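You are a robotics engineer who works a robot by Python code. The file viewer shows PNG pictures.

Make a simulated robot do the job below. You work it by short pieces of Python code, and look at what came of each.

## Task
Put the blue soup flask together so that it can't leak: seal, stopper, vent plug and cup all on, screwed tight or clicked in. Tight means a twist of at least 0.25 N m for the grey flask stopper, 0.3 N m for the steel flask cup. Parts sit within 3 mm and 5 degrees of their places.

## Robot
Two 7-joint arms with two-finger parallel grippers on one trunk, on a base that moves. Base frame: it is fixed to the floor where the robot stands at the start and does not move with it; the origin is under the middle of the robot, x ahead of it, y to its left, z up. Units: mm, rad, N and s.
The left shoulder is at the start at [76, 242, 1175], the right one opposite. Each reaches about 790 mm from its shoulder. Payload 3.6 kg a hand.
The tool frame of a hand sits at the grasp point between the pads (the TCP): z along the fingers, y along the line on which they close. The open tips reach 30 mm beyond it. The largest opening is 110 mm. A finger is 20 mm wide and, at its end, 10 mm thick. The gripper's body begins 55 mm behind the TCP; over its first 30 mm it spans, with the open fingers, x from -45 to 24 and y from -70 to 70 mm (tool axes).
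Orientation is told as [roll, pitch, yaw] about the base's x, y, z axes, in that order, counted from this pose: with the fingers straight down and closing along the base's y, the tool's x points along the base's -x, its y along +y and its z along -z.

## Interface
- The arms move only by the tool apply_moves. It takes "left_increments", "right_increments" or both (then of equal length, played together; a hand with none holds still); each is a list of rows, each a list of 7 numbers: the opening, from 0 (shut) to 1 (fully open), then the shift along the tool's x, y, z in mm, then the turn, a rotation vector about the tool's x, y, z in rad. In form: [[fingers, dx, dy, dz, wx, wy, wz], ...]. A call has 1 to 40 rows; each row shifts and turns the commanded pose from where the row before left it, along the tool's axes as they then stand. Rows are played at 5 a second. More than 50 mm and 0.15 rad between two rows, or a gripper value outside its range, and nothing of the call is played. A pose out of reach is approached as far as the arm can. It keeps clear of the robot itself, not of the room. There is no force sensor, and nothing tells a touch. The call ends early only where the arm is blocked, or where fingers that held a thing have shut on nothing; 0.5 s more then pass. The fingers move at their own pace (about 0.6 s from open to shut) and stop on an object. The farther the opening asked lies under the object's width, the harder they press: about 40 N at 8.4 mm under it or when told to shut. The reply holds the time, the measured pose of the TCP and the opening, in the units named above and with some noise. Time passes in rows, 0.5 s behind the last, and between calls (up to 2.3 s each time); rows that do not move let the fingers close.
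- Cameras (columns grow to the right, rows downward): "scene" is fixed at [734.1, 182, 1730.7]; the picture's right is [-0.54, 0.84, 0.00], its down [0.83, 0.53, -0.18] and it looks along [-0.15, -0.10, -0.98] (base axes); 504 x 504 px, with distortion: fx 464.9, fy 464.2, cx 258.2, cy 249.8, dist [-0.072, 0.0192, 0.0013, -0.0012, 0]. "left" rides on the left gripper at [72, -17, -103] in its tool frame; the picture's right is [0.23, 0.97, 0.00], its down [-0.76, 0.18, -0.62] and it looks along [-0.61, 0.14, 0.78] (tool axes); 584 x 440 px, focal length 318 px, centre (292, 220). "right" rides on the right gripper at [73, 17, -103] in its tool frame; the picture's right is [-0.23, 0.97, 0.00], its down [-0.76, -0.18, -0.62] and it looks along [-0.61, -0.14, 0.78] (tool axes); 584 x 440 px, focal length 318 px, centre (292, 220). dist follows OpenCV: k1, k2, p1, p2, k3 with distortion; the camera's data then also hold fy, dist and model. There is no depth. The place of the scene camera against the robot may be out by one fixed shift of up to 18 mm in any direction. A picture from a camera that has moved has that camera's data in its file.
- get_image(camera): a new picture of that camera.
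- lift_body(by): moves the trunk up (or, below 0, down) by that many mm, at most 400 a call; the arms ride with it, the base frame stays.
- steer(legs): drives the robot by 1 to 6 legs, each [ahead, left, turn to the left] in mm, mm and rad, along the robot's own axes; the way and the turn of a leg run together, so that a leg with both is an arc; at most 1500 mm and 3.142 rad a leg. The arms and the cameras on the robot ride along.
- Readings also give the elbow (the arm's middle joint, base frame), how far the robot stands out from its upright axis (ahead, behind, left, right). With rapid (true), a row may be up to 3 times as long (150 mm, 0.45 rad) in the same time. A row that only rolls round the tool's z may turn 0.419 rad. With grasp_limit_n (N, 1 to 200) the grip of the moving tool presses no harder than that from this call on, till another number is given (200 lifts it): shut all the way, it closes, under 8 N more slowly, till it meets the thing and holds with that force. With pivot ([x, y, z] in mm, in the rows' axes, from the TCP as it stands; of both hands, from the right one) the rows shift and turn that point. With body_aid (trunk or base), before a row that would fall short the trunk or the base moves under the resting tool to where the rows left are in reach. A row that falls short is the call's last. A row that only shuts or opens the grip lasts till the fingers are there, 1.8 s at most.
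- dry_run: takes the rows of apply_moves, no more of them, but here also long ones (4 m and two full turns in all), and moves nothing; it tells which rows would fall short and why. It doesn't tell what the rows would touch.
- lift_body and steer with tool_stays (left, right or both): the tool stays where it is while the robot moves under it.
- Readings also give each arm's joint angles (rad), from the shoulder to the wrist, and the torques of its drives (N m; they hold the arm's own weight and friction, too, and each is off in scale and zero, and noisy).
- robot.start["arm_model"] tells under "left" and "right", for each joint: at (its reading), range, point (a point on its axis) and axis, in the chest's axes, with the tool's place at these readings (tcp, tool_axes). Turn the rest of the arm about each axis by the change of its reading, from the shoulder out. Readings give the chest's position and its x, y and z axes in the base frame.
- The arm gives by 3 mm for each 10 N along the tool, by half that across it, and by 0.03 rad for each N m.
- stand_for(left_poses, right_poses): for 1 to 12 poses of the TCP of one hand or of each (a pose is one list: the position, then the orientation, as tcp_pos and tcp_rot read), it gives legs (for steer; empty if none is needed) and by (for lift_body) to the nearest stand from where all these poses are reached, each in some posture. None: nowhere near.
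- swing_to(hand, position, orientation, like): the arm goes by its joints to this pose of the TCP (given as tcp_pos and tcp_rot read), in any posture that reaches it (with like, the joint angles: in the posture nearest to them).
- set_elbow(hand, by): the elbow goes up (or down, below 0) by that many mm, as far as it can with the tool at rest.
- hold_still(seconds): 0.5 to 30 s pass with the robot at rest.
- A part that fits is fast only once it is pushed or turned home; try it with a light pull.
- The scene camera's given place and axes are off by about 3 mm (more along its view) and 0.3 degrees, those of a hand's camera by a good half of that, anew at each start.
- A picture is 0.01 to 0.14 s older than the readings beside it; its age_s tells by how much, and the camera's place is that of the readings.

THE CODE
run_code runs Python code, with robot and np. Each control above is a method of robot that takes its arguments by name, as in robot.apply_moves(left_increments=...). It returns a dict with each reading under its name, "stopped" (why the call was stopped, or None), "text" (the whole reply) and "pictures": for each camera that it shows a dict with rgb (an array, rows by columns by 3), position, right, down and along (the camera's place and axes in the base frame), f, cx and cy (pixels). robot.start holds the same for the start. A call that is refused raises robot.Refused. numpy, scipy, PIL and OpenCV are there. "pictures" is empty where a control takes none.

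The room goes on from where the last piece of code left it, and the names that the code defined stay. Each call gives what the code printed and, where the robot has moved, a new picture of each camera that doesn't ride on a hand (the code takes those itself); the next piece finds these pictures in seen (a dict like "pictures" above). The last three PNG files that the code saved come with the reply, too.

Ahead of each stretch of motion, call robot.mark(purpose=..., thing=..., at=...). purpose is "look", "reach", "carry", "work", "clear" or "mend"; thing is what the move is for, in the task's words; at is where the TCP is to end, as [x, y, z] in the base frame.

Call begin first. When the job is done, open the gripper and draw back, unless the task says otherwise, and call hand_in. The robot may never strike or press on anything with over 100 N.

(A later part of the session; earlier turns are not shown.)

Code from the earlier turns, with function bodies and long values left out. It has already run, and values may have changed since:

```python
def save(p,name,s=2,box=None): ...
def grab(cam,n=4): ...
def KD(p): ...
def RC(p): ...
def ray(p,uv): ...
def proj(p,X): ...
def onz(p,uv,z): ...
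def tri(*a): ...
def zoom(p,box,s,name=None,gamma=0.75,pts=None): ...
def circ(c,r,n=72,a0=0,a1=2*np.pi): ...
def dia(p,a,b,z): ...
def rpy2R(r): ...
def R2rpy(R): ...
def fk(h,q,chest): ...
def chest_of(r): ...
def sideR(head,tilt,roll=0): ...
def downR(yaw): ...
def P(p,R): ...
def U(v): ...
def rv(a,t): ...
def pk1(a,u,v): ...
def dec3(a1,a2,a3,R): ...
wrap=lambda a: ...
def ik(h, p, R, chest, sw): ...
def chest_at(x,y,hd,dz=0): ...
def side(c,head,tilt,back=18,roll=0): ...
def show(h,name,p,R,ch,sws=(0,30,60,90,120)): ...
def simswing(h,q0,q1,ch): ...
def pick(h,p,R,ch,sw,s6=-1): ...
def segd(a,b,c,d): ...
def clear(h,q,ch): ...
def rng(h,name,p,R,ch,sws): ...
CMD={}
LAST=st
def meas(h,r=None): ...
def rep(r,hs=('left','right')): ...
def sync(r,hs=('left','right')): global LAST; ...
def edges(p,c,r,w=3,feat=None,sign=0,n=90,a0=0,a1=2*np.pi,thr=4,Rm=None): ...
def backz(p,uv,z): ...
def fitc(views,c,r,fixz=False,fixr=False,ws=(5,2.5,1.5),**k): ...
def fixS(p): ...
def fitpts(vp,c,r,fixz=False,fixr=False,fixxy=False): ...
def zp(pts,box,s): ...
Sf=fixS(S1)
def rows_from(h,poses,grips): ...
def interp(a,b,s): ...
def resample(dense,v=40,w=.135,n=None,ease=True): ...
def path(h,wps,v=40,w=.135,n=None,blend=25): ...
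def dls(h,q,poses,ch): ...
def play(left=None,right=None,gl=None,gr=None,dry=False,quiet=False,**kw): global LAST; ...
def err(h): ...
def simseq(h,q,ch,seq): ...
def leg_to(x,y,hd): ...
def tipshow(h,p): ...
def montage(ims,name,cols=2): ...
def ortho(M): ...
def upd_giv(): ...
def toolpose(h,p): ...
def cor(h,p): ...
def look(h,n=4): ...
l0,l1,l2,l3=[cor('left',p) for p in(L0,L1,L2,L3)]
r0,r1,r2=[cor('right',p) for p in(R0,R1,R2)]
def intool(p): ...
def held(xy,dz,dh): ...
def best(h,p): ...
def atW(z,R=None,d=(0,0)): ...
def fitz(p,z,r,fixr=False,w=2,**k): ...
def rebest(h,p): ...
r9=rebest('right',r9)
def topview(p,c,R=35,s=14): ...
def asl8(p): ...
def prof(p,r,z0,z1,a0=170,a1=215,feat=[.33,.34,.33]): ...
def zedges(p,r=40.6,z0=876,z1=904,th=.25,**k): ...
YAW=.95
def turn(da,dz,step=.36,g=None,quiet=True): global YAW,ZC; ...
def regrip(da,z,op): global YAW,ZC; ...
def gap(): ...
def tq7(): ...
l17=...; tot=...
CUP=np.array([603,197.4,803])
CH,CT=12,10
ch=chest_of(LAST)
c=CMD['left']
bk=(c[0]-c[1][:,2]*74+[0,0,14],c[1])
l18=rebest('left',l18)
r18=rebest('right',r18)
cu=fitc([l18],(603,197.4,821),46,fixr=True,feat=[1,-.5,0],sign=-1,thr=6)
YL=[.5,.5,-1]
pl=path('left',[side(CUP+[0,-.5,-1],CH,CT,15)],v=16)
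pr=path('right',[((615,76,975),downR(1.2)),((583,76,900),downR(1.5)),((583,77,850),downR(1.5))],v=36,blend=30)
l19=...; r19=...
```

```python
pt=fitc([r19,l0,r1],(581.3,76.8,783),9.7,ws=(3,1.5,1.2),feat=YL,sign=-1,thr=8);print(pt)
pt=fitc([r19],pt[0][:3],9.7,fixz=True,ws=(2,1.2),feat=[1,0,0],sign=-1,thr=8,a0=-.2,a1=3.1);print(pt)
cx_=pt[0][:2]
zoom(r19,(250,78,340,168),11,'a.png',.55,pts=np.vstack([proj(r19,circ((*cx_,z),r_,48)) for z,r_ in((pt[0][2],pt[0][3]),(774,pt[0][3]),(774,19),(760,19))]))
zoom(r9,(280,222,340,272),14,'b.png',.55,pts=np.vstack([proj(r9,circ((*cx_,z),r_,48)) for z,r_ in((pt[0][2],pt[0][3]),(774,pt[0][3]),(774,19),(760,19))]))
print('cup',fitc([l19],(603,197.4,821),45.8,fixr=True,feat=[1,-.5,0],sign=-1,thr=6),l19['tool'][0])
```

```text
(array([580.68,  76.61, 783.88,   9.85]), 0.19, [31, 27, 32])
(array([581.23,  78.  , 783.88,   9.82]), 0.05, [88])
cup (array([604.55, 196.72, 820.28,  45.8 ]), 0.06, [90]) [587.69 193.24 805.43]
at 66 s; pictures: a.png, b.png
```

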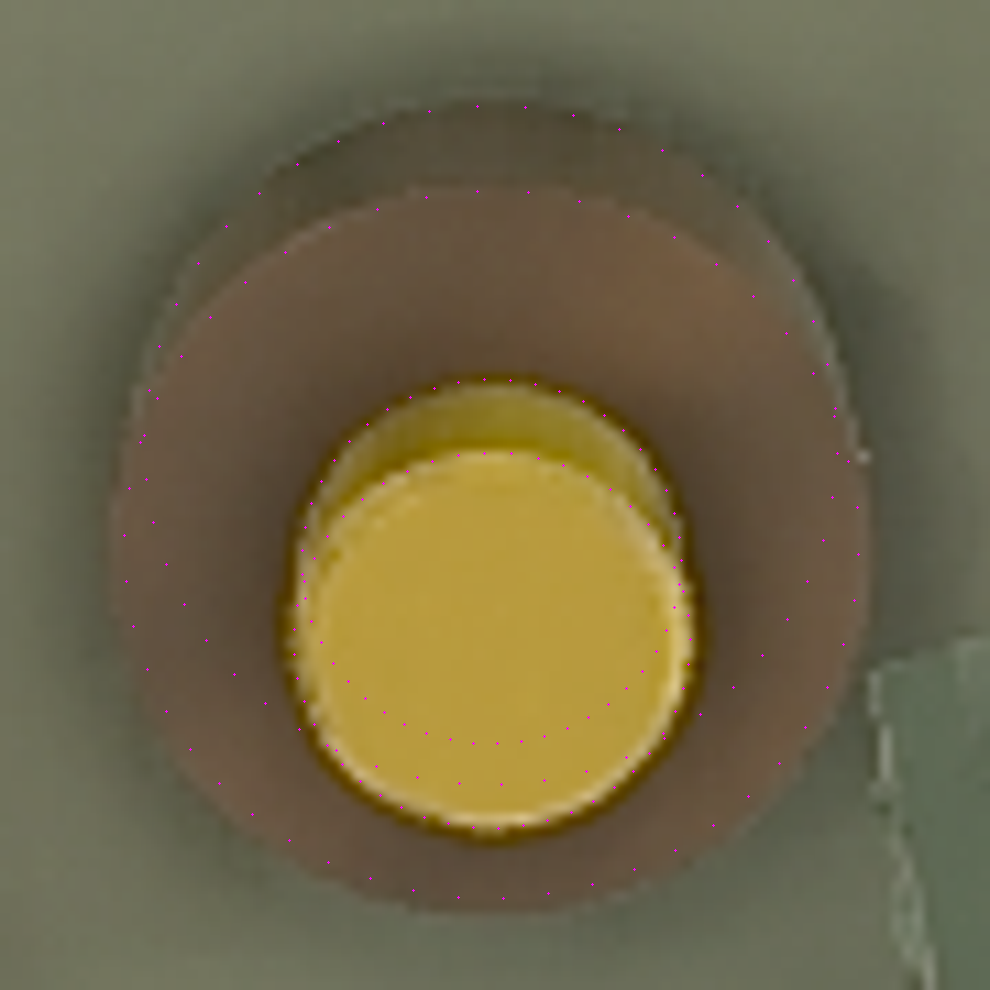

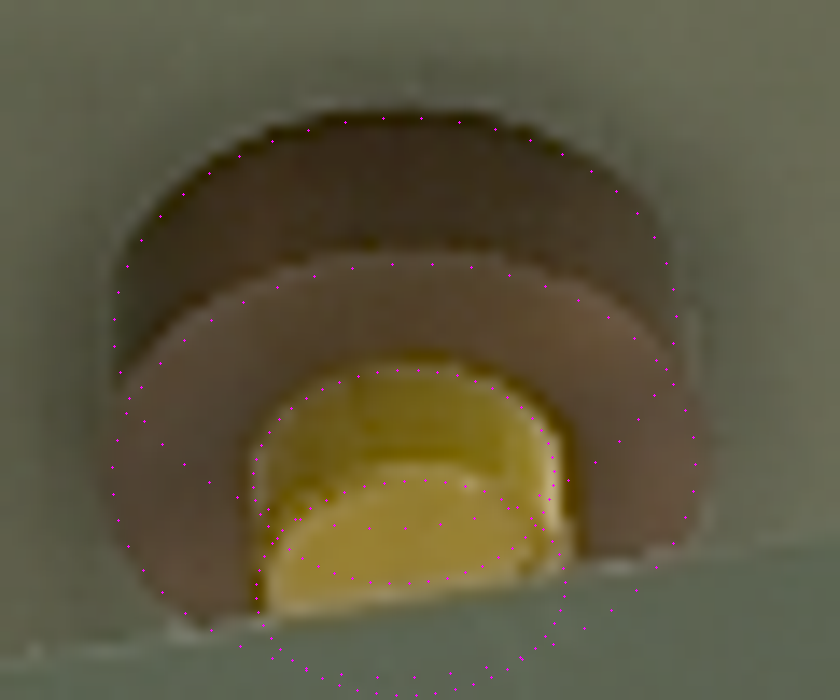

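```python
e=r19['tool'][0]-CMD['right'][0];print(e)
pr=path('right',[((581.7,78.2,806.2),downR(1.5))],v=16)
play(right=pr,gr=[.32,.3],quiet=True)
r20=rebest('right',look('right'));t=intool(r20);print(r20['tool'][0])
pp=fitc([t],(0,0,-22.5),9.85,fixz=True,ws=(5,2,1.2),feat=[1,0,0],sign=-1,thr=8,a0=-1.9,a1=1.4);print(pp)
print(fitc([r19,r20],(581.2,78,783.5),9.85,ws=(4,2,1.2),feat=[1,0,0],sign=-1,thr=8,a0=-.4,a1=2.9))
if np.abs(pp[0][:2]).max()<1.5:
    play(right=[CMD['right']]*2,gr=[.19,0])
    r21=rebest('right',look('right'));print(fitc([intool(r21)],(0,0,-22.5),9.85,fixz=True,ws=(4,2,1.2),feat=[1,0,0],sign=-1,thr=8,a0=-1.9,a1=1.4));zoom(r21,(210,100,380,240),6,'r.png')
```

```text
[-0.17 -0.09 -1.38]
[582.98  77.42 805.79]
(array([ -0.05,   1.42, -22.5 ,   9.86]), 0.05, [90])
(array([581.99,  79.72, 779.43,  10.16]), 0.18, [86, 88])
t 68.3 stopped None base [243.9, -147.1, 0.522] chest [293.5, -116.9, 1177.1]
right [582.9, 77.3, 804.8] [0.003, 0.003, 1.501] w 18.2 elb [696.5, -148.7, 1133.7] 
   q [1.641, 0.04, -2.065, 1.604, -2.039, 1.269, -2.855] tq [10.23, 1.23, 10.08, 2.24, 0.05, 0.02, -0.12]
   err right [ 1.2 -0.9 -1.4] [-2.78  3.2   1.  ]
(array([  1.45,  -0.45, -22.5 ,   8.89]), 0.15, [83])
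at 68 s; pictures: scene, r.png
```

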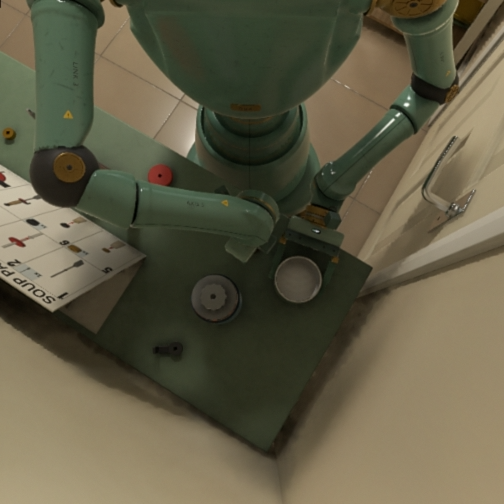

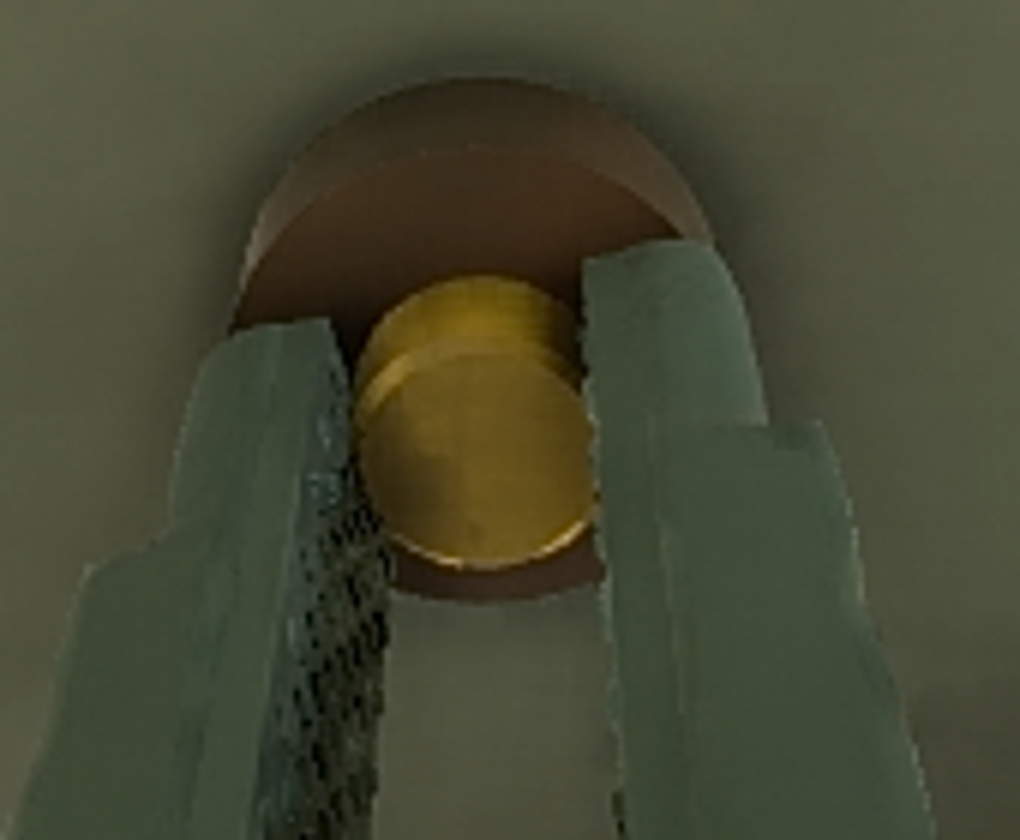

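```python
robot.mark(purpose='carry',thing='vent plug',at=[723,84.5,937])
c=CMD['right'];WX=np.array([723.0,84.3])
up=[(c[0]+[0,0,z],c[1]) for z in(5,15)]
CMD['right']=up[-1];pr=up+path('right',[(c[0]+[2,0,110],c[1]),((650,80,975),downR(1.2)),atW(970,downR(.95)),atW(955,downR(.95))],v=36,blend=30);CMD['right']=c
pl=[CMD['left']]*6+path('left',[side(CUP+[0,0,25],CH,CT,15),side((622,178,890),8,CT,15)],v=24)
print(len(pr),len(pl))
play(left=pl,right=pr)
r22=rebest('right',look('right',6));l22=rebest('left',look('left',6));zoom(r22,(210,70,380,240),6,'r.png');save(l22,'l.png');print(r22['tool'][0])
```

```text
11 11
t 71.1 stopped None base [243.9, -147.1, 0.522] chest [295.5, -116.5, 1175.4]
left [606.7, 176.4, 894.0] [0.013, 1.393, -2.994] w 91.0 elb [157.2, 273.2, 913.6] 
   q [0.305, 0.621, -0.873, 2.133, 2.332, 0.806, 0.915] tq [9.16, 1.74, 4.79, 6.24, -0.59, -0.39, 0.04]
right [722.8, 84.1, 953.8] [-0.006, 0.001, 0.955] w 18.2 elb [717.1, -194.0, 1217.9] 
   q [1.901, 0.206, -1.929, 1.4, -1.796, 1.538, -2.892] tq [12.94, 2.18, 10.46, 0.16, 0.07, 0.09, -0.13]
   err left [-0.67  0.46  1.4 ] [-2.72  2.9  -4.83]
   err right [-0.2 -0.2 -1.2] [-4.29 -4.31  5.  ]
[723.76  84.56 953.35]
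at 71 s; pictures: scene, r.png, l.png
```

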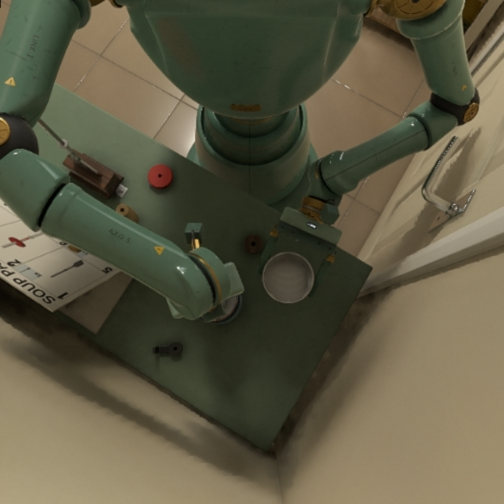

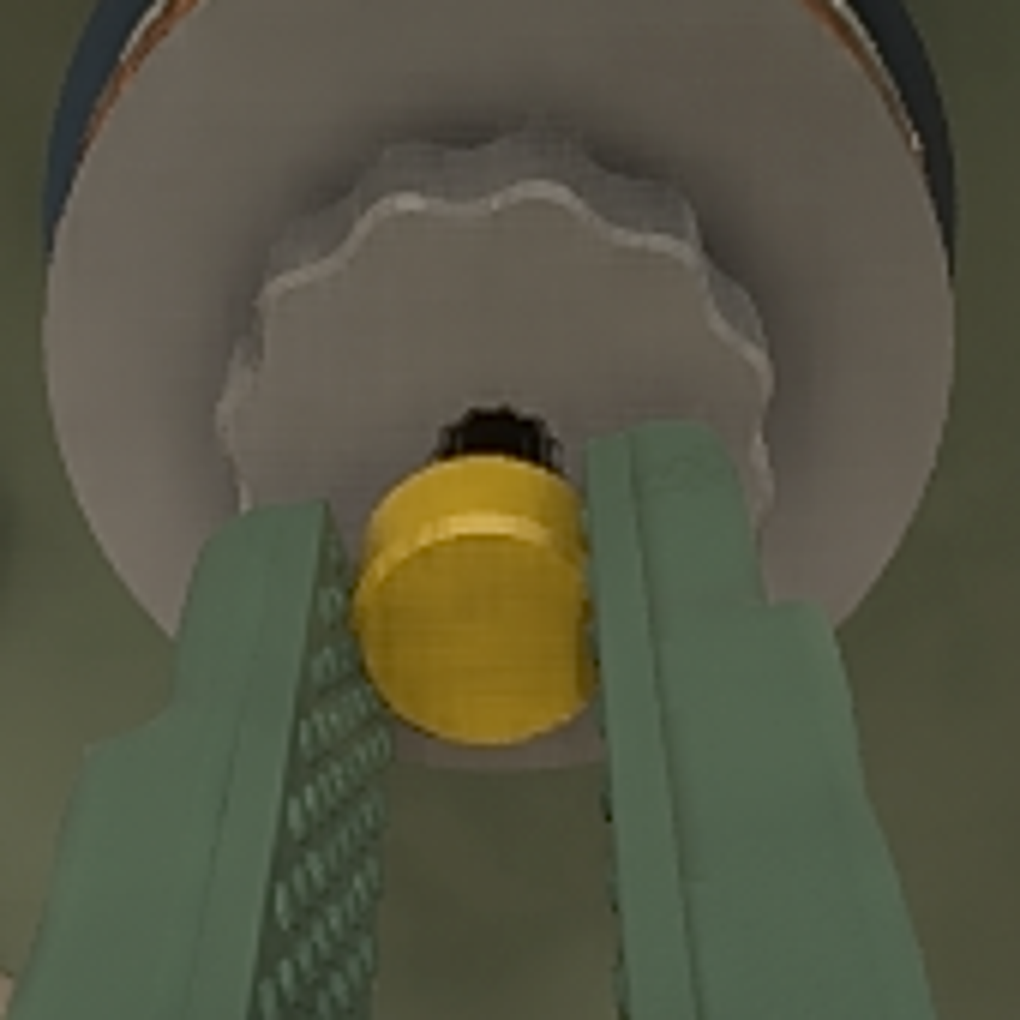

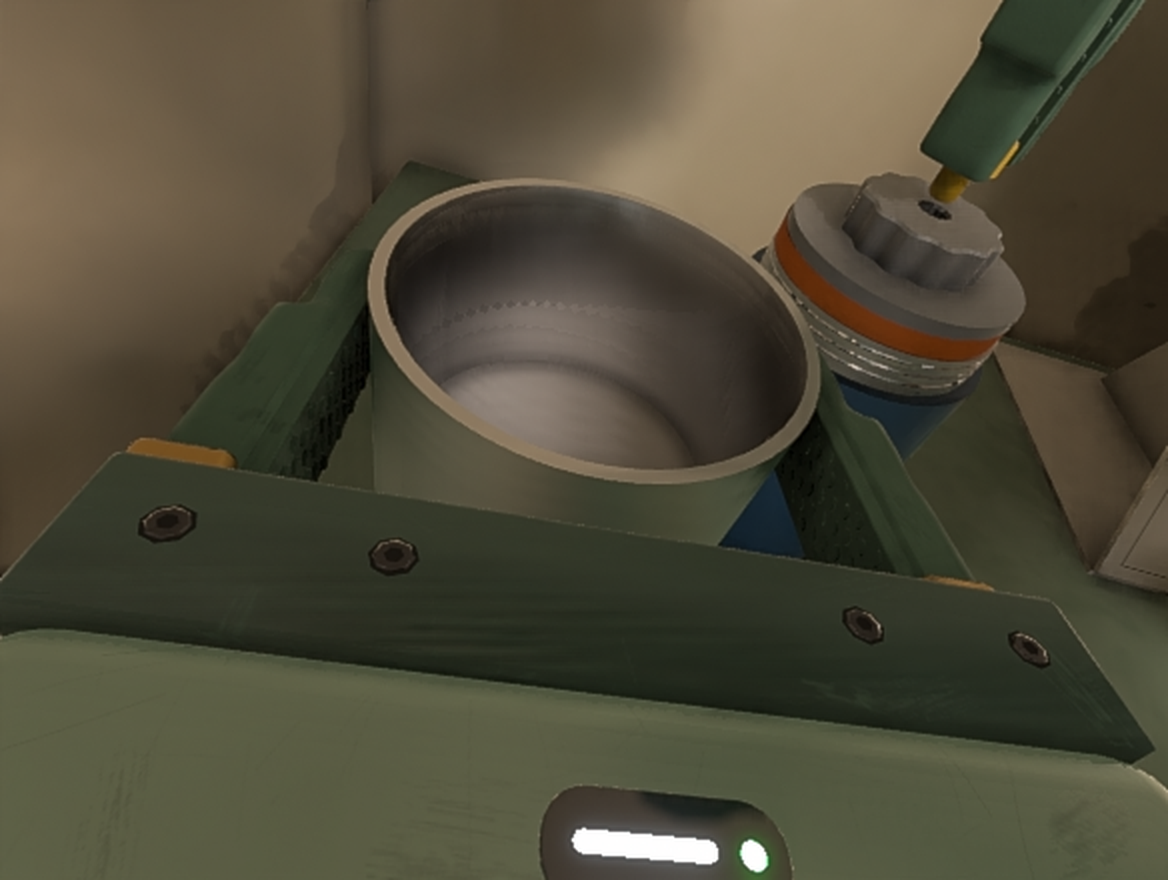

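```python
fl=fitc([r22],(723.3,84.6,890.3),40.8,fixr=True,ws=(3,2,1.2),feat=[0,0,1],sign=-1);print('flange',fl)
hd=fitpts([(r22,zp([(354,615),(362,668),(392,712),(440,740),(490,746),(540,735),(585,703),(400,543),(470,516),(540,527)],(210,70),6))],(723,84.5,931),10,fixr=True);print('head',hd,r22['tool'][1].T@(hd[0][:3]-r22['tool'][0]))
hd=fitpts([(r22,zp([(354,615),(362,668),(392,712),(440,740),(490,746),(540,735),(585,703),(400,543),(470,516),(540,527)],(210,70),6))],(723,84.5,930.5),10,fixz=True);print('head',hd)
zoom(l22,(440,62,520,126),14,'a.png',.6,pts=proj(l22,[(723.3,84.6,z) for z in range(895,935,2)]))
```

```text
flange (array([723.15,  85.11, 889.73,  40.8 ]), 0.17, [65])
head (array([725.86,  86.32, 926.89,  10.  ]), np.float64(0.15)) [-2.66 -0.54 26.46]
head (array([724.23,  84.92, 930.5 ,   9.71]), np.float64(0.14))
at 71 s; pictures: a.png
```

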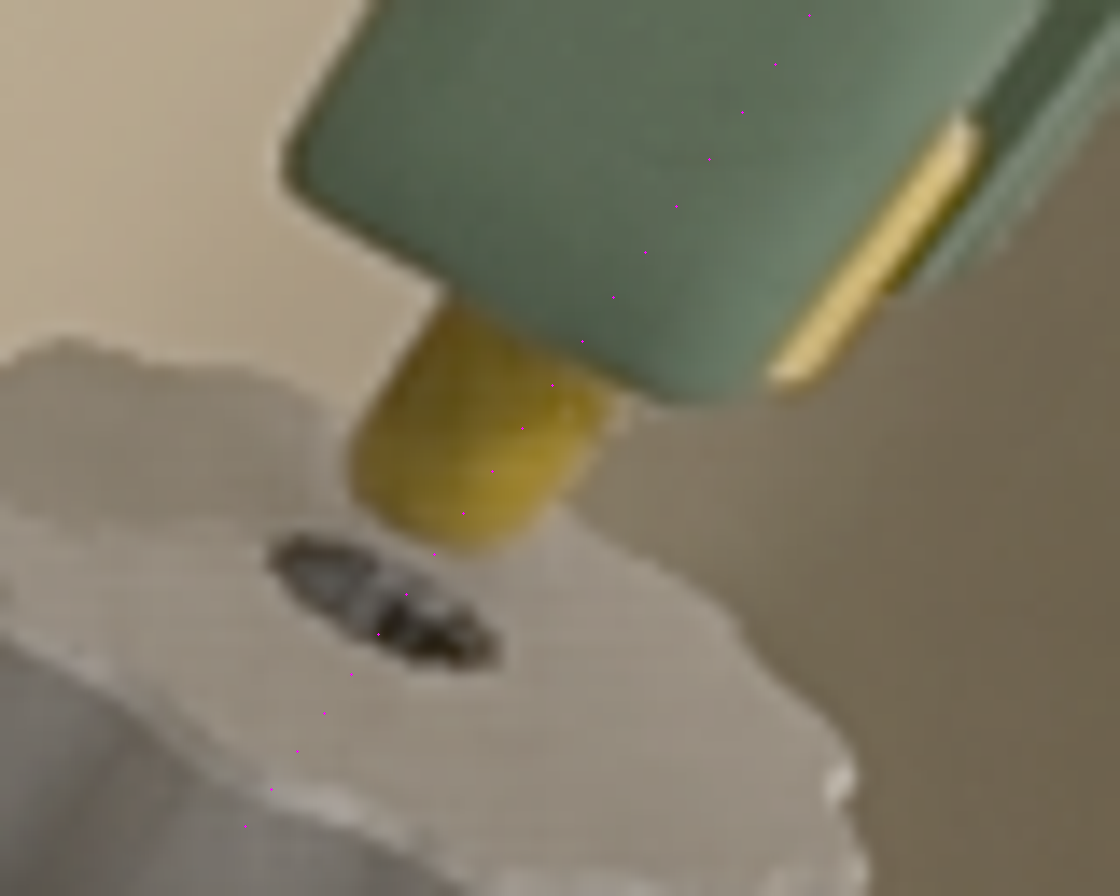

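```python
WX=WX+[-1.7,-.4]
play(right=[atW(952)])
r23=rebest('right',look('right',6));l23=rebest('left',look('left',6))
HP=zp([(354,615),(362,668),(392,712),(440,740),(490,746),(540,735),(585,703),(400,543),(470,516),(540,527)],(210,70),6)
fl=fitc([r23],(723.3,84.6,890.3),40.8,fixr=True,ws=(3,2,1.2),feat=[0,0,1],sign=-1);hd=fitpts([(r23,HP)],(723,84.5,r23['tool'][0][2]-23.8),10,fixz=True);print(fl,hd,r23['tool'][0])
zoom(l23,(440,62,520,126),14,'a.png',.6)
```

```text
t 72.5 stopped None base [243.9, -147.1, 0.522] chest [295.5, -116.3, 1175.4]
right [722.3, 84.1, 950.8] [-0.006, 0.001, 0.955] w 18.2 elb [717.8, -198.3, 1217.3] 
   q [1.897, 0.209, -1.929, 1.41, -1.799, 1.532, -2.882] tq [12.82, 2.12, 10.37, 0.03, 0.02, 0.12, -0.08]
   err right [ 1.   0.2 -1.2] [-4.29 -4.31  5.  ]
(array([723.94,  85.51, 889.65,  40.8 ]), 0.17, [63]) (array([723.41,  84.7 , 926.72,   9.79]), np.float64(0.14)) [722.52  83.96 950.52]
at 73 s; pictures: scene, a.png
```

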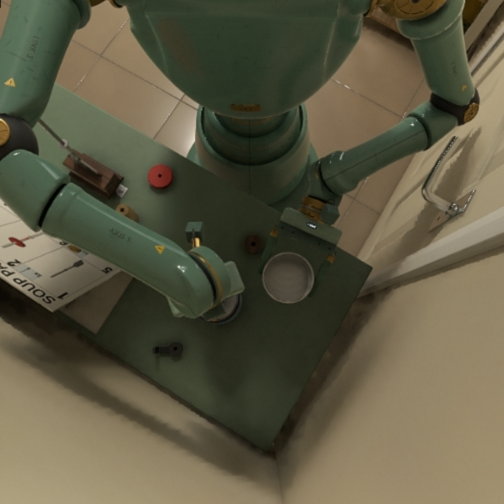

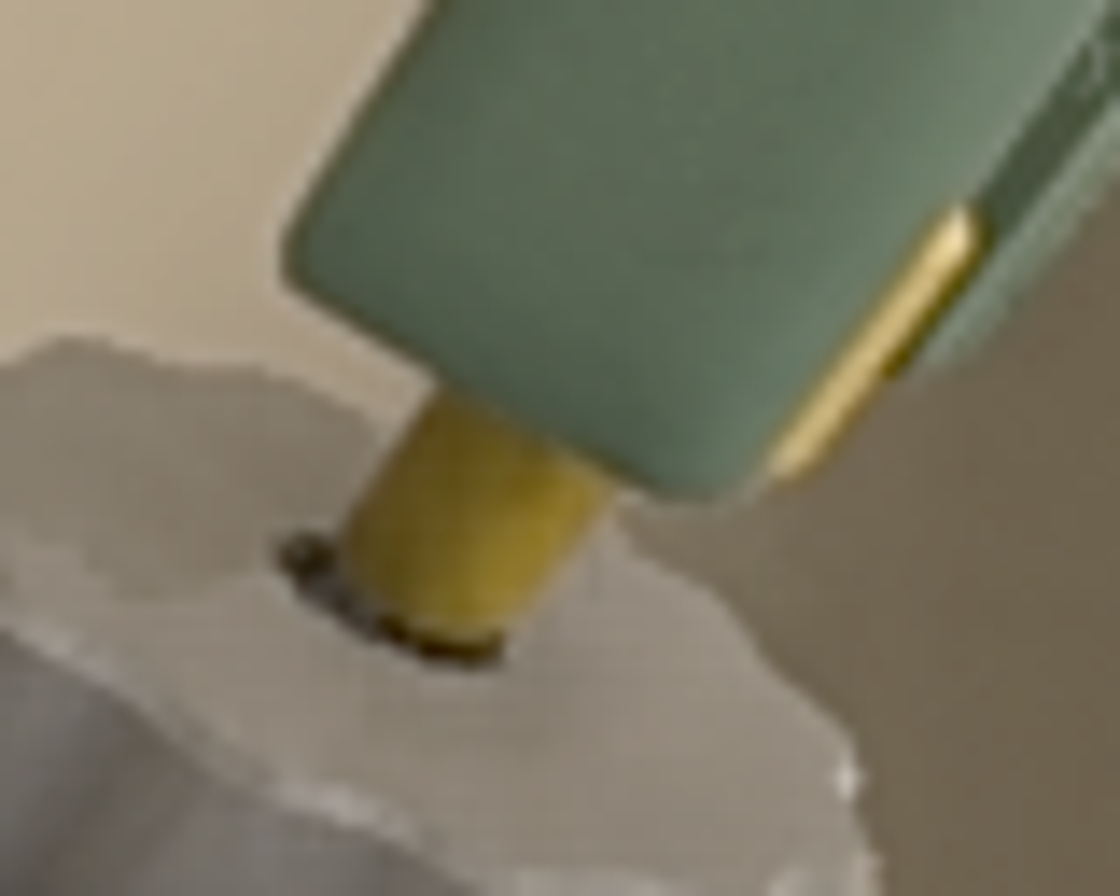

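```python
robot.mark(purpose='work',thing='vent plug',at=[722.7,84.5,935])
WX=WX+[.35,.55]
play(right=[atW(z) for z in(950,947,943,939,936)])
r24=rebest('right',look('right'));l24=look('left',6);print(r24['tool'][0])
def relz(p): return fitc([intool(p)],(0,0,889.7-p['tool'][0][2]),40.8,fixr=True,ws=(4,2,1.2),feat=[0,0,1],sign=-1)
print(relz(r23),relz(r24))
zoom(l24,(430,62,520,136),12,'a.png',.6);zoom(r24,(210,70,380,240),6,'r.png',pts=HP)
```

```text
t 73.7 stopped None base [243.9, -147.1, 0.522] chest [295.1, -116.7, 1175.6]
right [722.0, 83.0, 938.3] [-0.005, -0.001, 0.955] w 18.2 elb [718.4, -195.5, 1210.0] 
   q [1.871, 0.204, -1.936, 1.4, -1.81, 1.508, -2.871] tq [9.36, 1.16, 8.05, 1.96, 0.47, 0.2, -0.07]
   err right [ 0.35 -1.45  2.3 ] [-2.08 -4.65  5.  ]
[722.37  84.03 937.97]
(array([  2.08,   0.16, -60.76,  40.8 ]), 0.17, [63]) (array([  1.32,   0.07, -48.05,  40.8 ]), 0.16, [59])
at 74 s; pictures: scene, a.png, r.png
```

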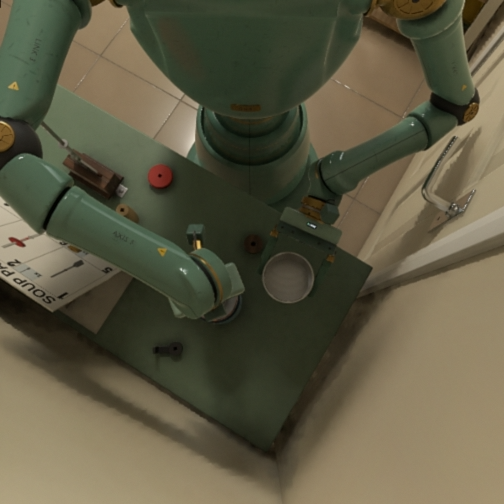

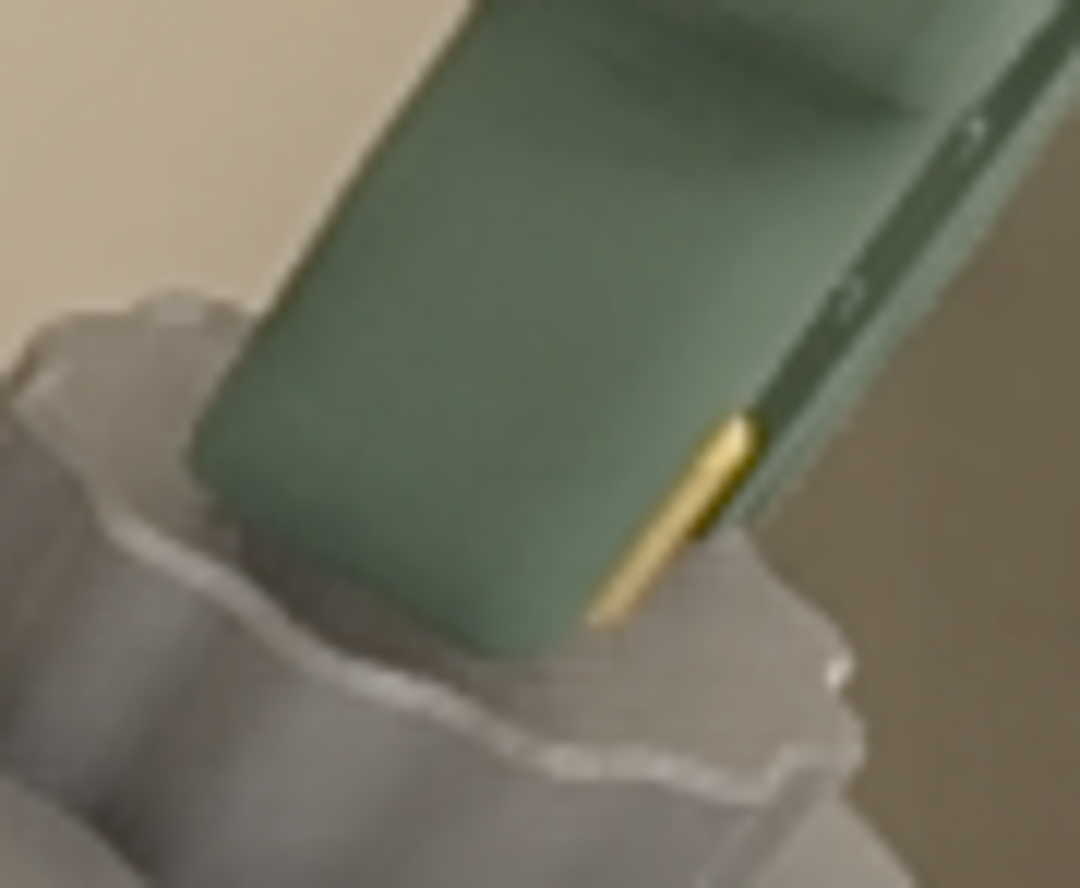

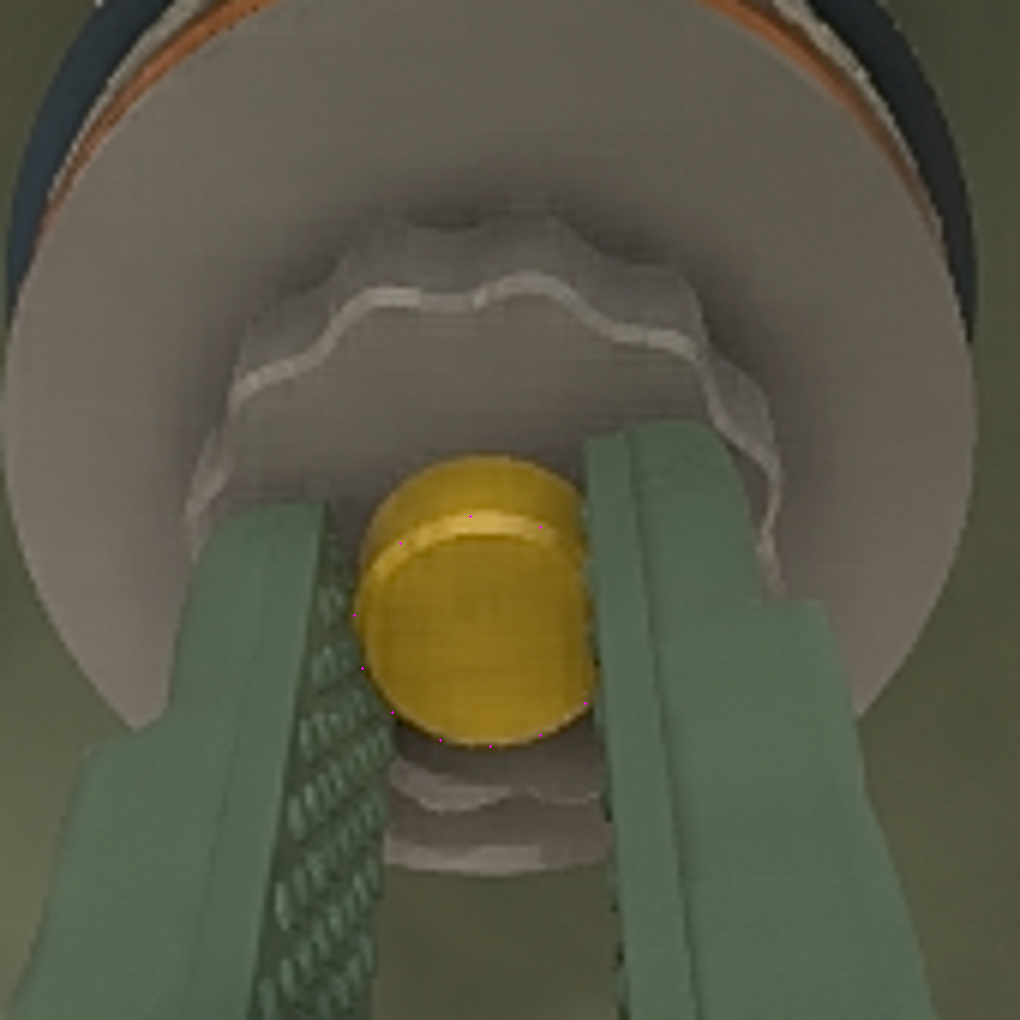

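```python
play(right=[atW(z) for z in(933.5,931)])
r25=rebest('right',look('right'));l25=look('left',4);print(r25['tool'][0],relz(r25))
play(right=[atW(z) for z in(936,939,941)])
r26=rebest('right',look('right'));l26=look('left',4);print(r26['tool'][0],relz(r26))
montage([zoom(p,(400,62,520,200),5) for p in(l25,l26)],'a.png');montage([zoom(p,(240,110,340,220),6,pts=HP) for p in(r25,r26)],'r.png')
```

```text
t 74.3 stopped None base [243.9, -147.2, 0.522] chest [294.5, -118.2, 1177.1]
right [722.0, 83.0, 938.2] [-0.004, -0.005, 0.953] w 18.0 elb [717.0, -196.1, 1205.9] 
   q [1.869, 0.204, -1.937, 1.398, -1.812, 1.506, -2.871] tq [5.5, 0.25, 4.65, 1.87, 0.24, -0.24, 0.0]
   err right [ 0.35 -1.45  7.2 ] [ 1.75 -6.16  2.99]
[722.53  83.54 938.18] (array([  1.26,   0.09, -48.21,  40.8 ]), 0.13, [60])
t 75.3 stopped None base [243.9, -147.1, 0.522] chest [295.1, -117.1, 1177.3]
right [722.7, 85.3, 940.2] [-0.004, 0.002, 0.955] w 18.2 elb [717.7, -193.3, 1209.1] 
   q [1.876, 0.204, -1.937, 1.4, -1.806, 1.513, -2.875] tq [14.21, 1.36, 11.57, -0.35, -0.02, 0.09, -0.07]
   err right [ 1.05  0.85 -0.8 ] [-3.95 -2.1   5.  ]
[722.49  84.39 939.68] (array([  1.46,  -0.18, -48.31,  40.8 ]), 0.14, [60])
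at 75 s; pictures: scene, a.png, r.png
```

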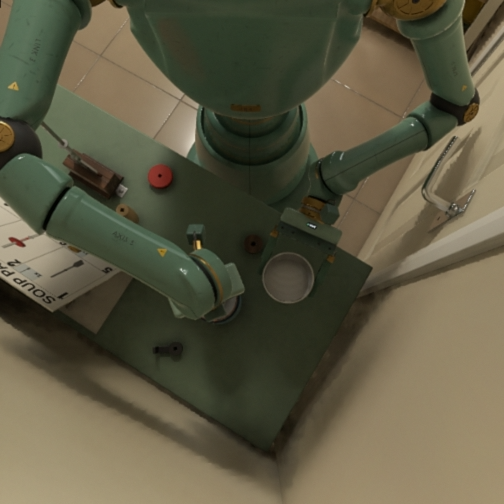

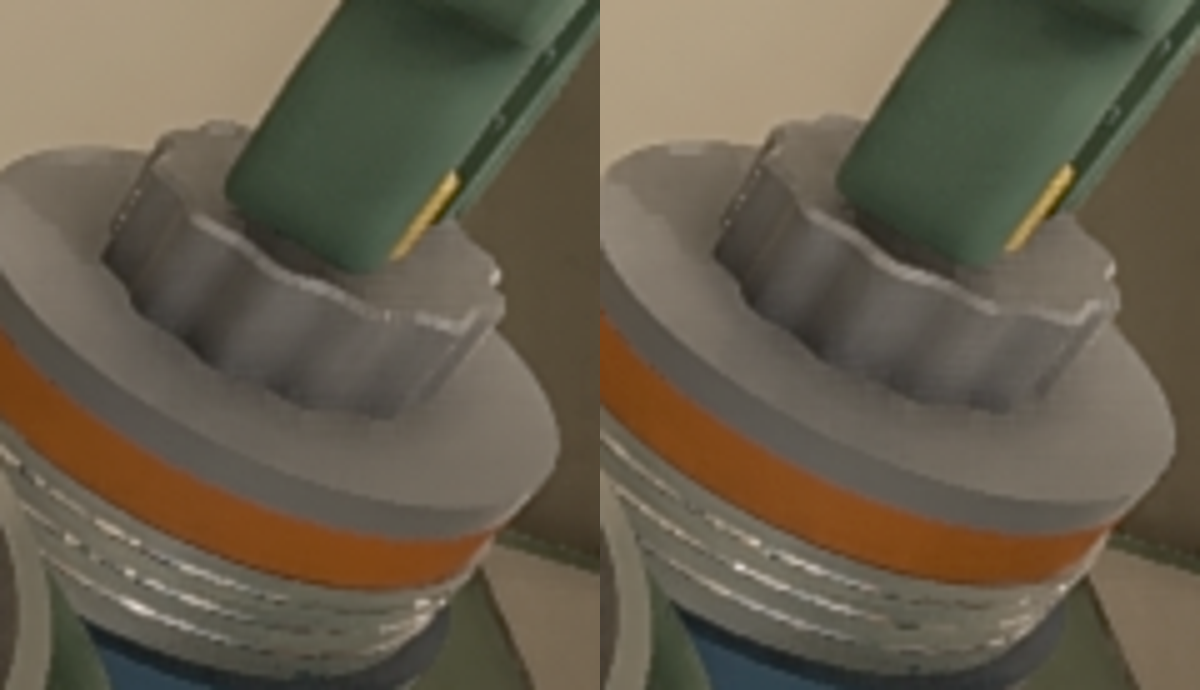

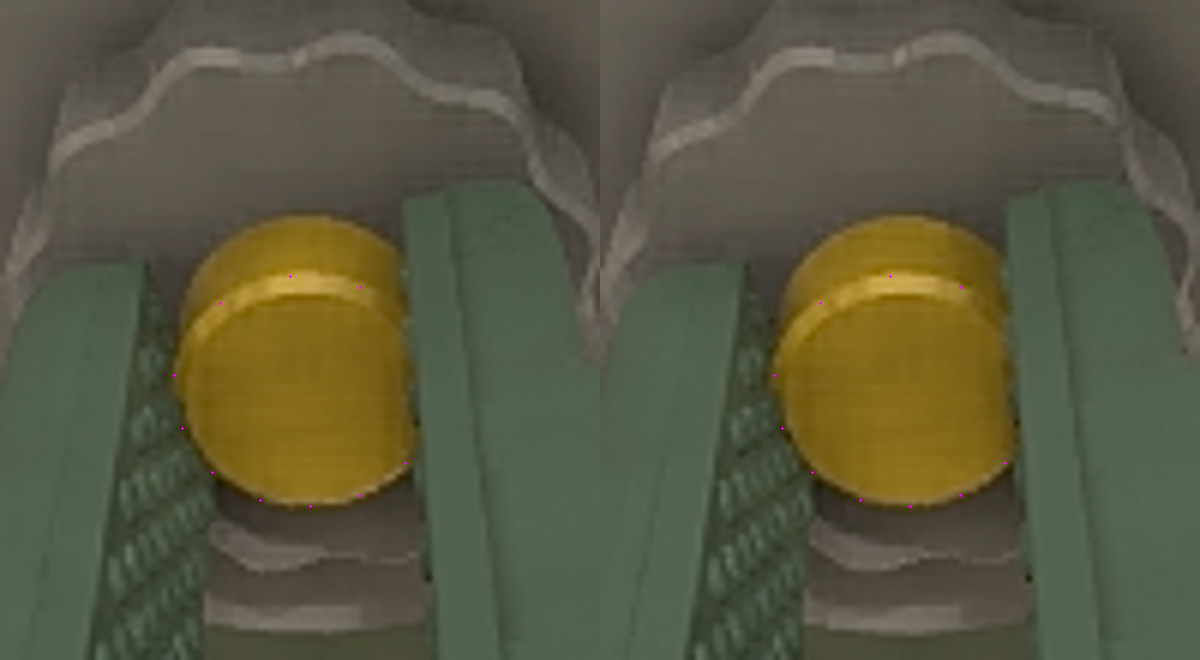

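```python
robot.mark(purpose='clear',thing='vent plug',at=[722,84,1010])
play(right=[atW(938)]*3,gr=[0,0,.32],quiet=True)
ch=chest_of(LAST)
HC=np.array([605,118,888.])
def flip_path(hd):
    a=side(HC,hd,-10,15)
    p1=path('left',[a],v=25,w=.11)
    return p1,[(a[0],a[1]@rv([0,0,1],np.pi*s)) for s in np.cumsum([.5,1,1,1,1,1,1,1,.5])/8]
for hd in(5,12,20):
    p1,p2=flip_path(hd);qs=dls('left',LAST['left_joint angles'],p1+p2,ch);print(hd,len(p1))
    for q in qs[::3]+[qs[-1]]: print('  ',q,fk('left',q,ch)[2][3].round(),round(clear('left',q,ch)))
    play(left=p1+p2,dry=True)
```

```text
5 5
   [ 0.26  0.59 -0.85  2.11  2.24  0.74  0.98] [153. 259. 906.] 21
   [ 0.    0.37 -0.7   1.98  1.39  0.4   1.69] [123. 172. 877.] 108
   [-0.04  0.31 -0.66  1.95  1.09  0.36  1.37] [120. 151. 873.] 129
   [-0.13  0.18 -0.51  1.95  0.6   0.2   0.67] [115. 105. 870.] 162
   [-0.17  0.1  -0.45  1.95  0.03  0.16  0.04] [116.  81. 871.] 171
   [-0.17  0.09 -0.44  1.95 -0.07  0.16 -0.07] [116.  78. 871.] 172
DRY 14 every row is in reach
12 5
   [ 0.25  0.58 -0.85  2.11  2.22  0.76  0.97] [154. 255. 904.] 25
   [ 0.01  0.34 -0.75  1.97  1.4   0.57  1.54] [130. 163. 873.] 117
   [-0.05  0.26 -0.7   1.93  1.17  0.51  1.14] [125. 135. 870.] 145
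   [-0.17  0.09 -0.52  1.93  0.81  0.28  0.32] [119.  76. 871.] 172
   [-0.22 -0.01 -0.43  1.93  0.25  0.2  -0.32] [121.  43. 875.] 184
   [-0.22 -0.03 -0.41  1.93  0.15  0.19 -0.43] [121.  39. 875.] 185
DRY 14 every row is in reach
20 5
   [ 0.25  0.56 -0.85  2.11  2.21  0.78  0.96] [154. 252. 902.] 28
   [ 0.01  0.28 -0.79  1.94  1.35  0.73  1.43] [138. 147. 869.] 133
   [-0.05  0.19 -0.73  1.9   1.16  0.68  0.98] [134. 115. 867.] 152
   [-0.18  0.01 -0.54  1.9   0.89  0.43  0.07] [126.  51. 872.] 180
   [-0.26 -0.14 -0.42  1.9   0.38  0.28 -0.62] [131.   4. 883.] 194
   [-0.27 -0.16 -0.4   1.9   0.28  0.27 -0.73] [132.  -1. 884.] 195
DRY 14 every row is in reach
at 76 s; pictures: scene
```

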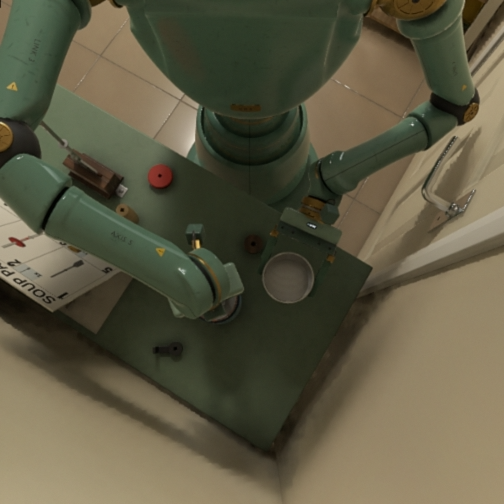

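```python
HD=8;a=side(HC,HD,5,15)
p1=path('left',[a],v=25,w=.11);p2=[(a[0],a[1]@rv([0,0,1],np.pi*s)) for s in np.cumsum([.6,1,1,1,1,1,1,1,.6])/8.2]
FL=side(HC,HD,-10,15,np.pi);p3=[interp(p2[-1],FL,s) for s in(.4,.8,1)]
pl=[CMD['left']]+p1+p2+p3
qs=dls('left',LAST['left_joint angles'],pl,ch);print([int(fk('left',q,ch)[2][3][1]) for q in qs],qs[-1])
pr=path('right',[atW(1015),((HC[0],HC[1],1020),downR(1.35))],v=30,n=len(pl)-3,blend=35)+[(np.array([HC[0],HC[1],z]),downR(1.35)) for z in(1012,995,985)]
print(dls('right',LAST['right_joint angles'],pr,ch)[-1])
assert max(fk('left',q,ch)[2][3][1] for q in qs)<280
robot.mark(purpose='carry',thing='steel flask cup',at=[float(v) for v in FL[0]])
play(left=pl,right=pr,gr=[.32]*4+list(np.linspace(.32,.97,6)))
r27=rebest('right',look('right'));l27=rebest('left',look('left'));save(r27,'r.png');save(l27,'l.png')
```

```text
[270, 261, 242, 222, 212, 223, 238, 251, 262, 271, 279, 286, 293, 296, 289, 283, 280] [ 0.49  0.6  -1.36  1.94  1.4   1.14 -1.59]
[ 1.97  0.04 -1.85  1.56 -1.77  1.56 -2.98]
Traceback (most recent call last):
  File "code50", line 9, in <module>
    assert max(fk('left',q,ch)[2][3][1] for q in qs)<280
           ^^^^^^^^^^^^^^^^^^^^^^^^^^^^^^^^^^^^^^^^^^^^^
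AssertionError
at 76 s; pictures: none, as the robot has not moved
```

```python
opts={}
for tl in(-4,-7,-10):
    a=side(HC,HD,tl,15)
    p1=path('left',[a],v=25,w=.11);p2=[(a[0],a[1]@rv([0,0,1],np.pi*s)) for s in np.cumsum([.6,1,1,1,1,1,1,1,.6])/8.2]
    pl=[CMD['left']]+p1+p2+([FL] if tl!=-10 else [])
    qs=dls('left',LAST['left_joint angles'],pl,ch);ey=[int(fk('left',q,ch)[2][3][1]) for q in qs];print(tl,ey,qs[-1]);opts[tl]=pl
pl=opts[-10]
pr=path('right',[atW(1015),((HC[0],HC[1],1020),downR(1.25))],v=30,n=len(pl)-2,blend=35)+[(np.array([HC[0],HC[1],z]),downR(1.25)) for z in(1015,1003,990,985)]
play(left=pl,right=pr,gr=[.32]*4+list(np.linspace(.32,.97,6)))
r27=rebest('right',look('right'));l27=rebest('left',look('left'));save(r27,'r.png');save(l27,'l.png')
```

```text
-4 [270, 256, 224, 189, 174, 176, 180, 184, 187, 190, 193, 196, 198, 200, 198] [ 0.1   0.43 -0.88  1.94  1.3   0.67 -1.46]
-7 [270, 254, 217, 176, 167, 161, 149, 133, 114, 95, 81, 72, 67, 64, 80] [-0.17  0.1  -0.48  1.94  0.52  0.2  -0.69]
-10 [270, 257, 226, 191, 169, 172, 161, 142, 122, 104, 91, 80, 72, 64, 60] [-0.2   0.04 -0.43  1.94  0.03  0.17 -0.23]
t 80.1 stopped None base [243.9, -147.1, 0.522] chest [294.9, -117.2, 1176.9]
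left [591.4, 115.8, 887.2] [-3.122, -1.397, -3.021] w 91.0 elb [117.6, 57.8, 869.1] 
   q [-0.202, 0.035, -0.421, 1.951, -0.019, 0.159, -0.173] tq [3.95, -3.26, -1.65, 7.18, 0.12, 0.98, 0.07]
right [605.7, 117.7, 983.2] [0.002, 0.002, 1.25] w 107.2 elb [693.0, -154.9, 1241.2] 
   q [1.963, 0.044, -1.845, 1.56, -1.785, 1.573, -2.882] tq [10.98, 2.27, 10.65, 0.15, -0.02, 0.04, -0.02]
   err left [ 1.03 -0.14  1.8 ] [-3.46  0.29  0.26]
   err right [ 0.7 -0.3 -1.8] [-1.27  2.53 -0.  ]
at 80 s; pictures: scene, r.png, l.png
```

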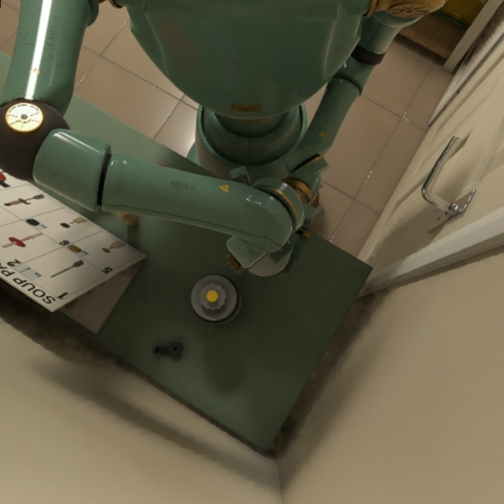

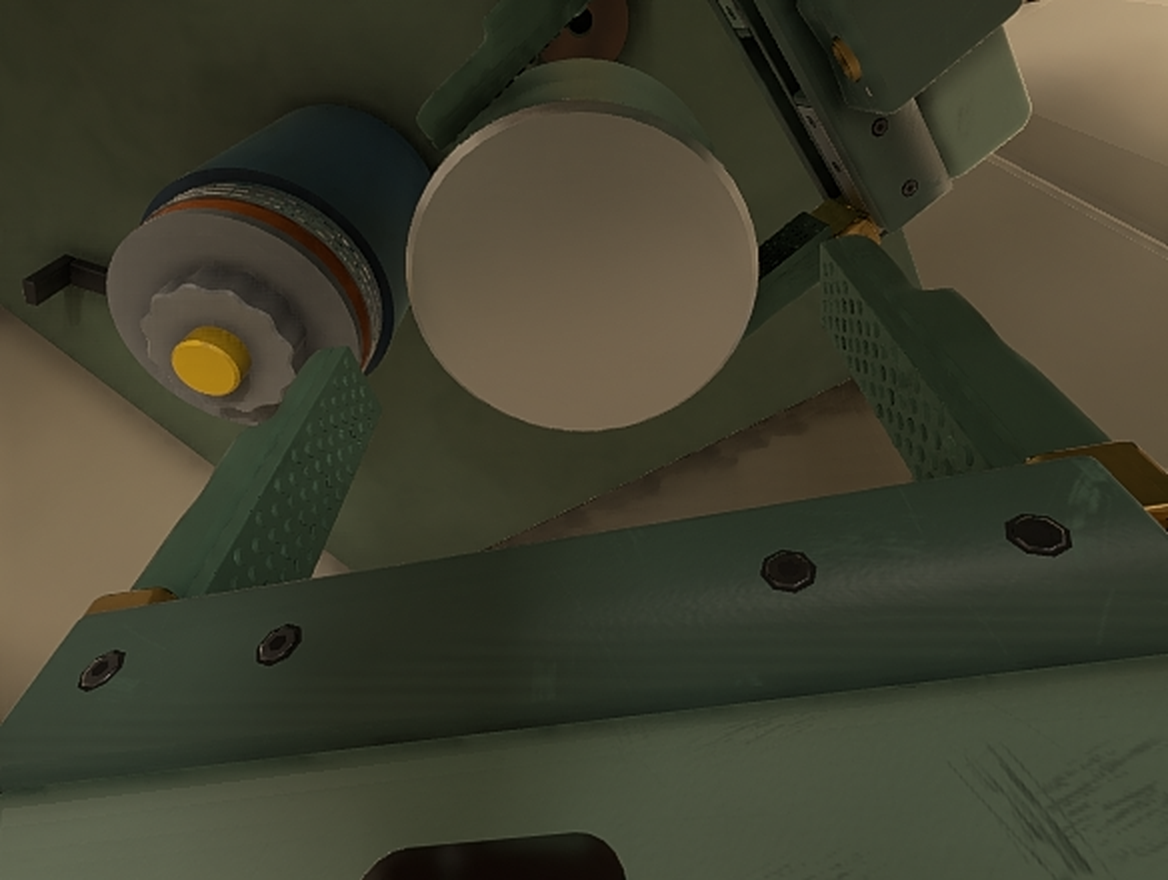

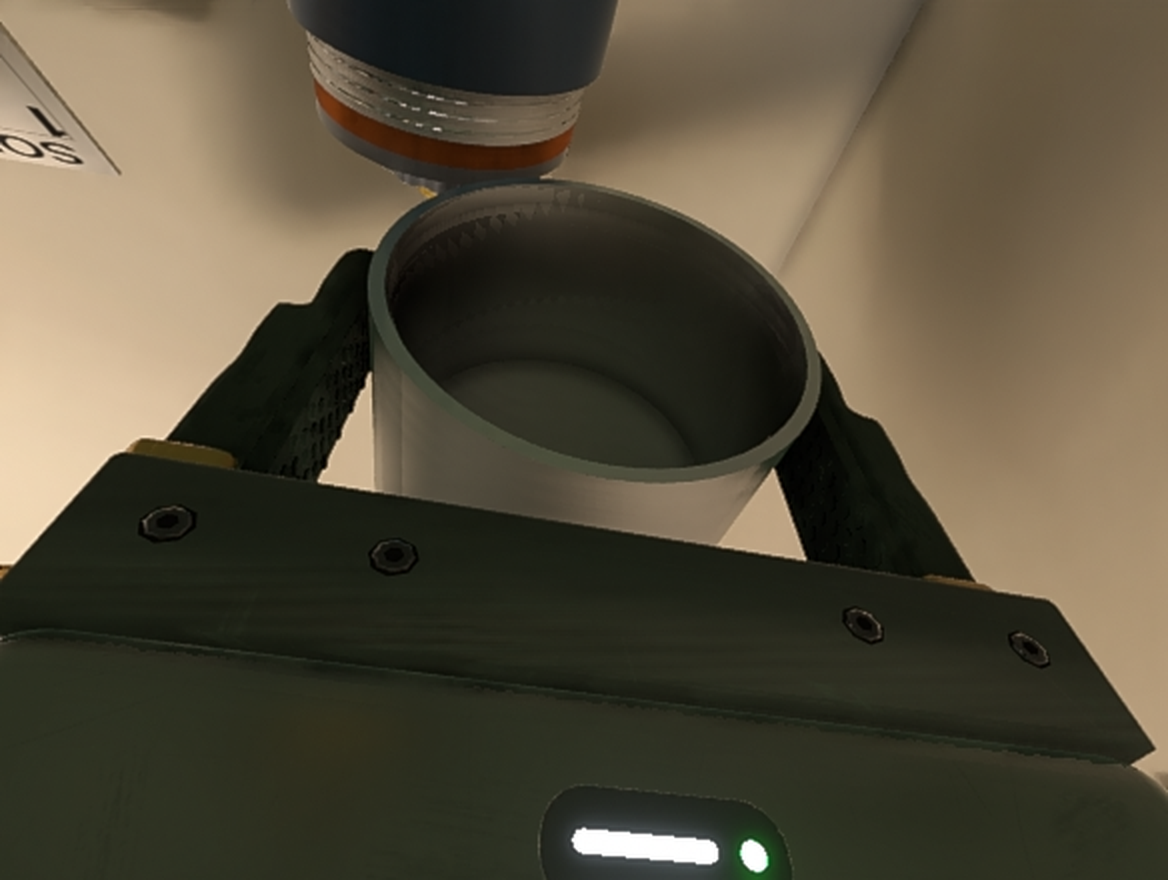

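```python
pos,R=l19['tool'];rim_t=R.T@(np.array([604.55,196.72,820.28])-pos);ax_t=R.T@[0,0,-1.]
pos,R=l27['tool'];rim=pos+R@rim_t;ax=R@ax_t;print('rim',rim,'axis',ax*1000,'top',rim+ax*60)
ct=fitc([r27],(606,118,930),45.8,fixr=True,ws=(4,2,1.2),feat=[1,-.5,0],sign=-1,thr=5);print(ct)
print('flask',fitc([r27],(723,84.6,890),40.8,fixz=True,ws=(3,2,1.2),feat=[0,0,1],sign=-1))
cc=(ct[0][:2]+(rim+ax*50)[:2])/2
robot.mark(purpose='reach',thing='steel flask cup',at=[float(cc[0]),float(cc[1]),934])
play(right=path('right',[((cc[0]-.5,cc[1]+.2,935),downR(1.25))],v=18),gr=.95,quiet=True)
r28=rebest('right',look('right'));print(r28['tool'][0])
ct2=fitc([intool(r28)],(0,0,-4),45.8,fixr=True,ws=(6,3,1.2),feat=[1,-.5,0],sign=-1,thr=5);print(ct2);save(r28,'r.png')
```

```text
rim [607.91 118.35 871.61] axis [  7.69  -0.64 999.97] top [608.38 118.31 931.61]
(array([606.39, 119.23, 927.4 ,  45.8 ]), 0.11, [80])
flask (array([723.67,  85.38, 890.  ,  40.49]), 0.07, [66])
[607.08 118.19 933.46]
(array([ 0.76,  0.76, -6.06, 45.8 ]), 0.07, [65])
at 81 s; pictures: scene, r.png
```

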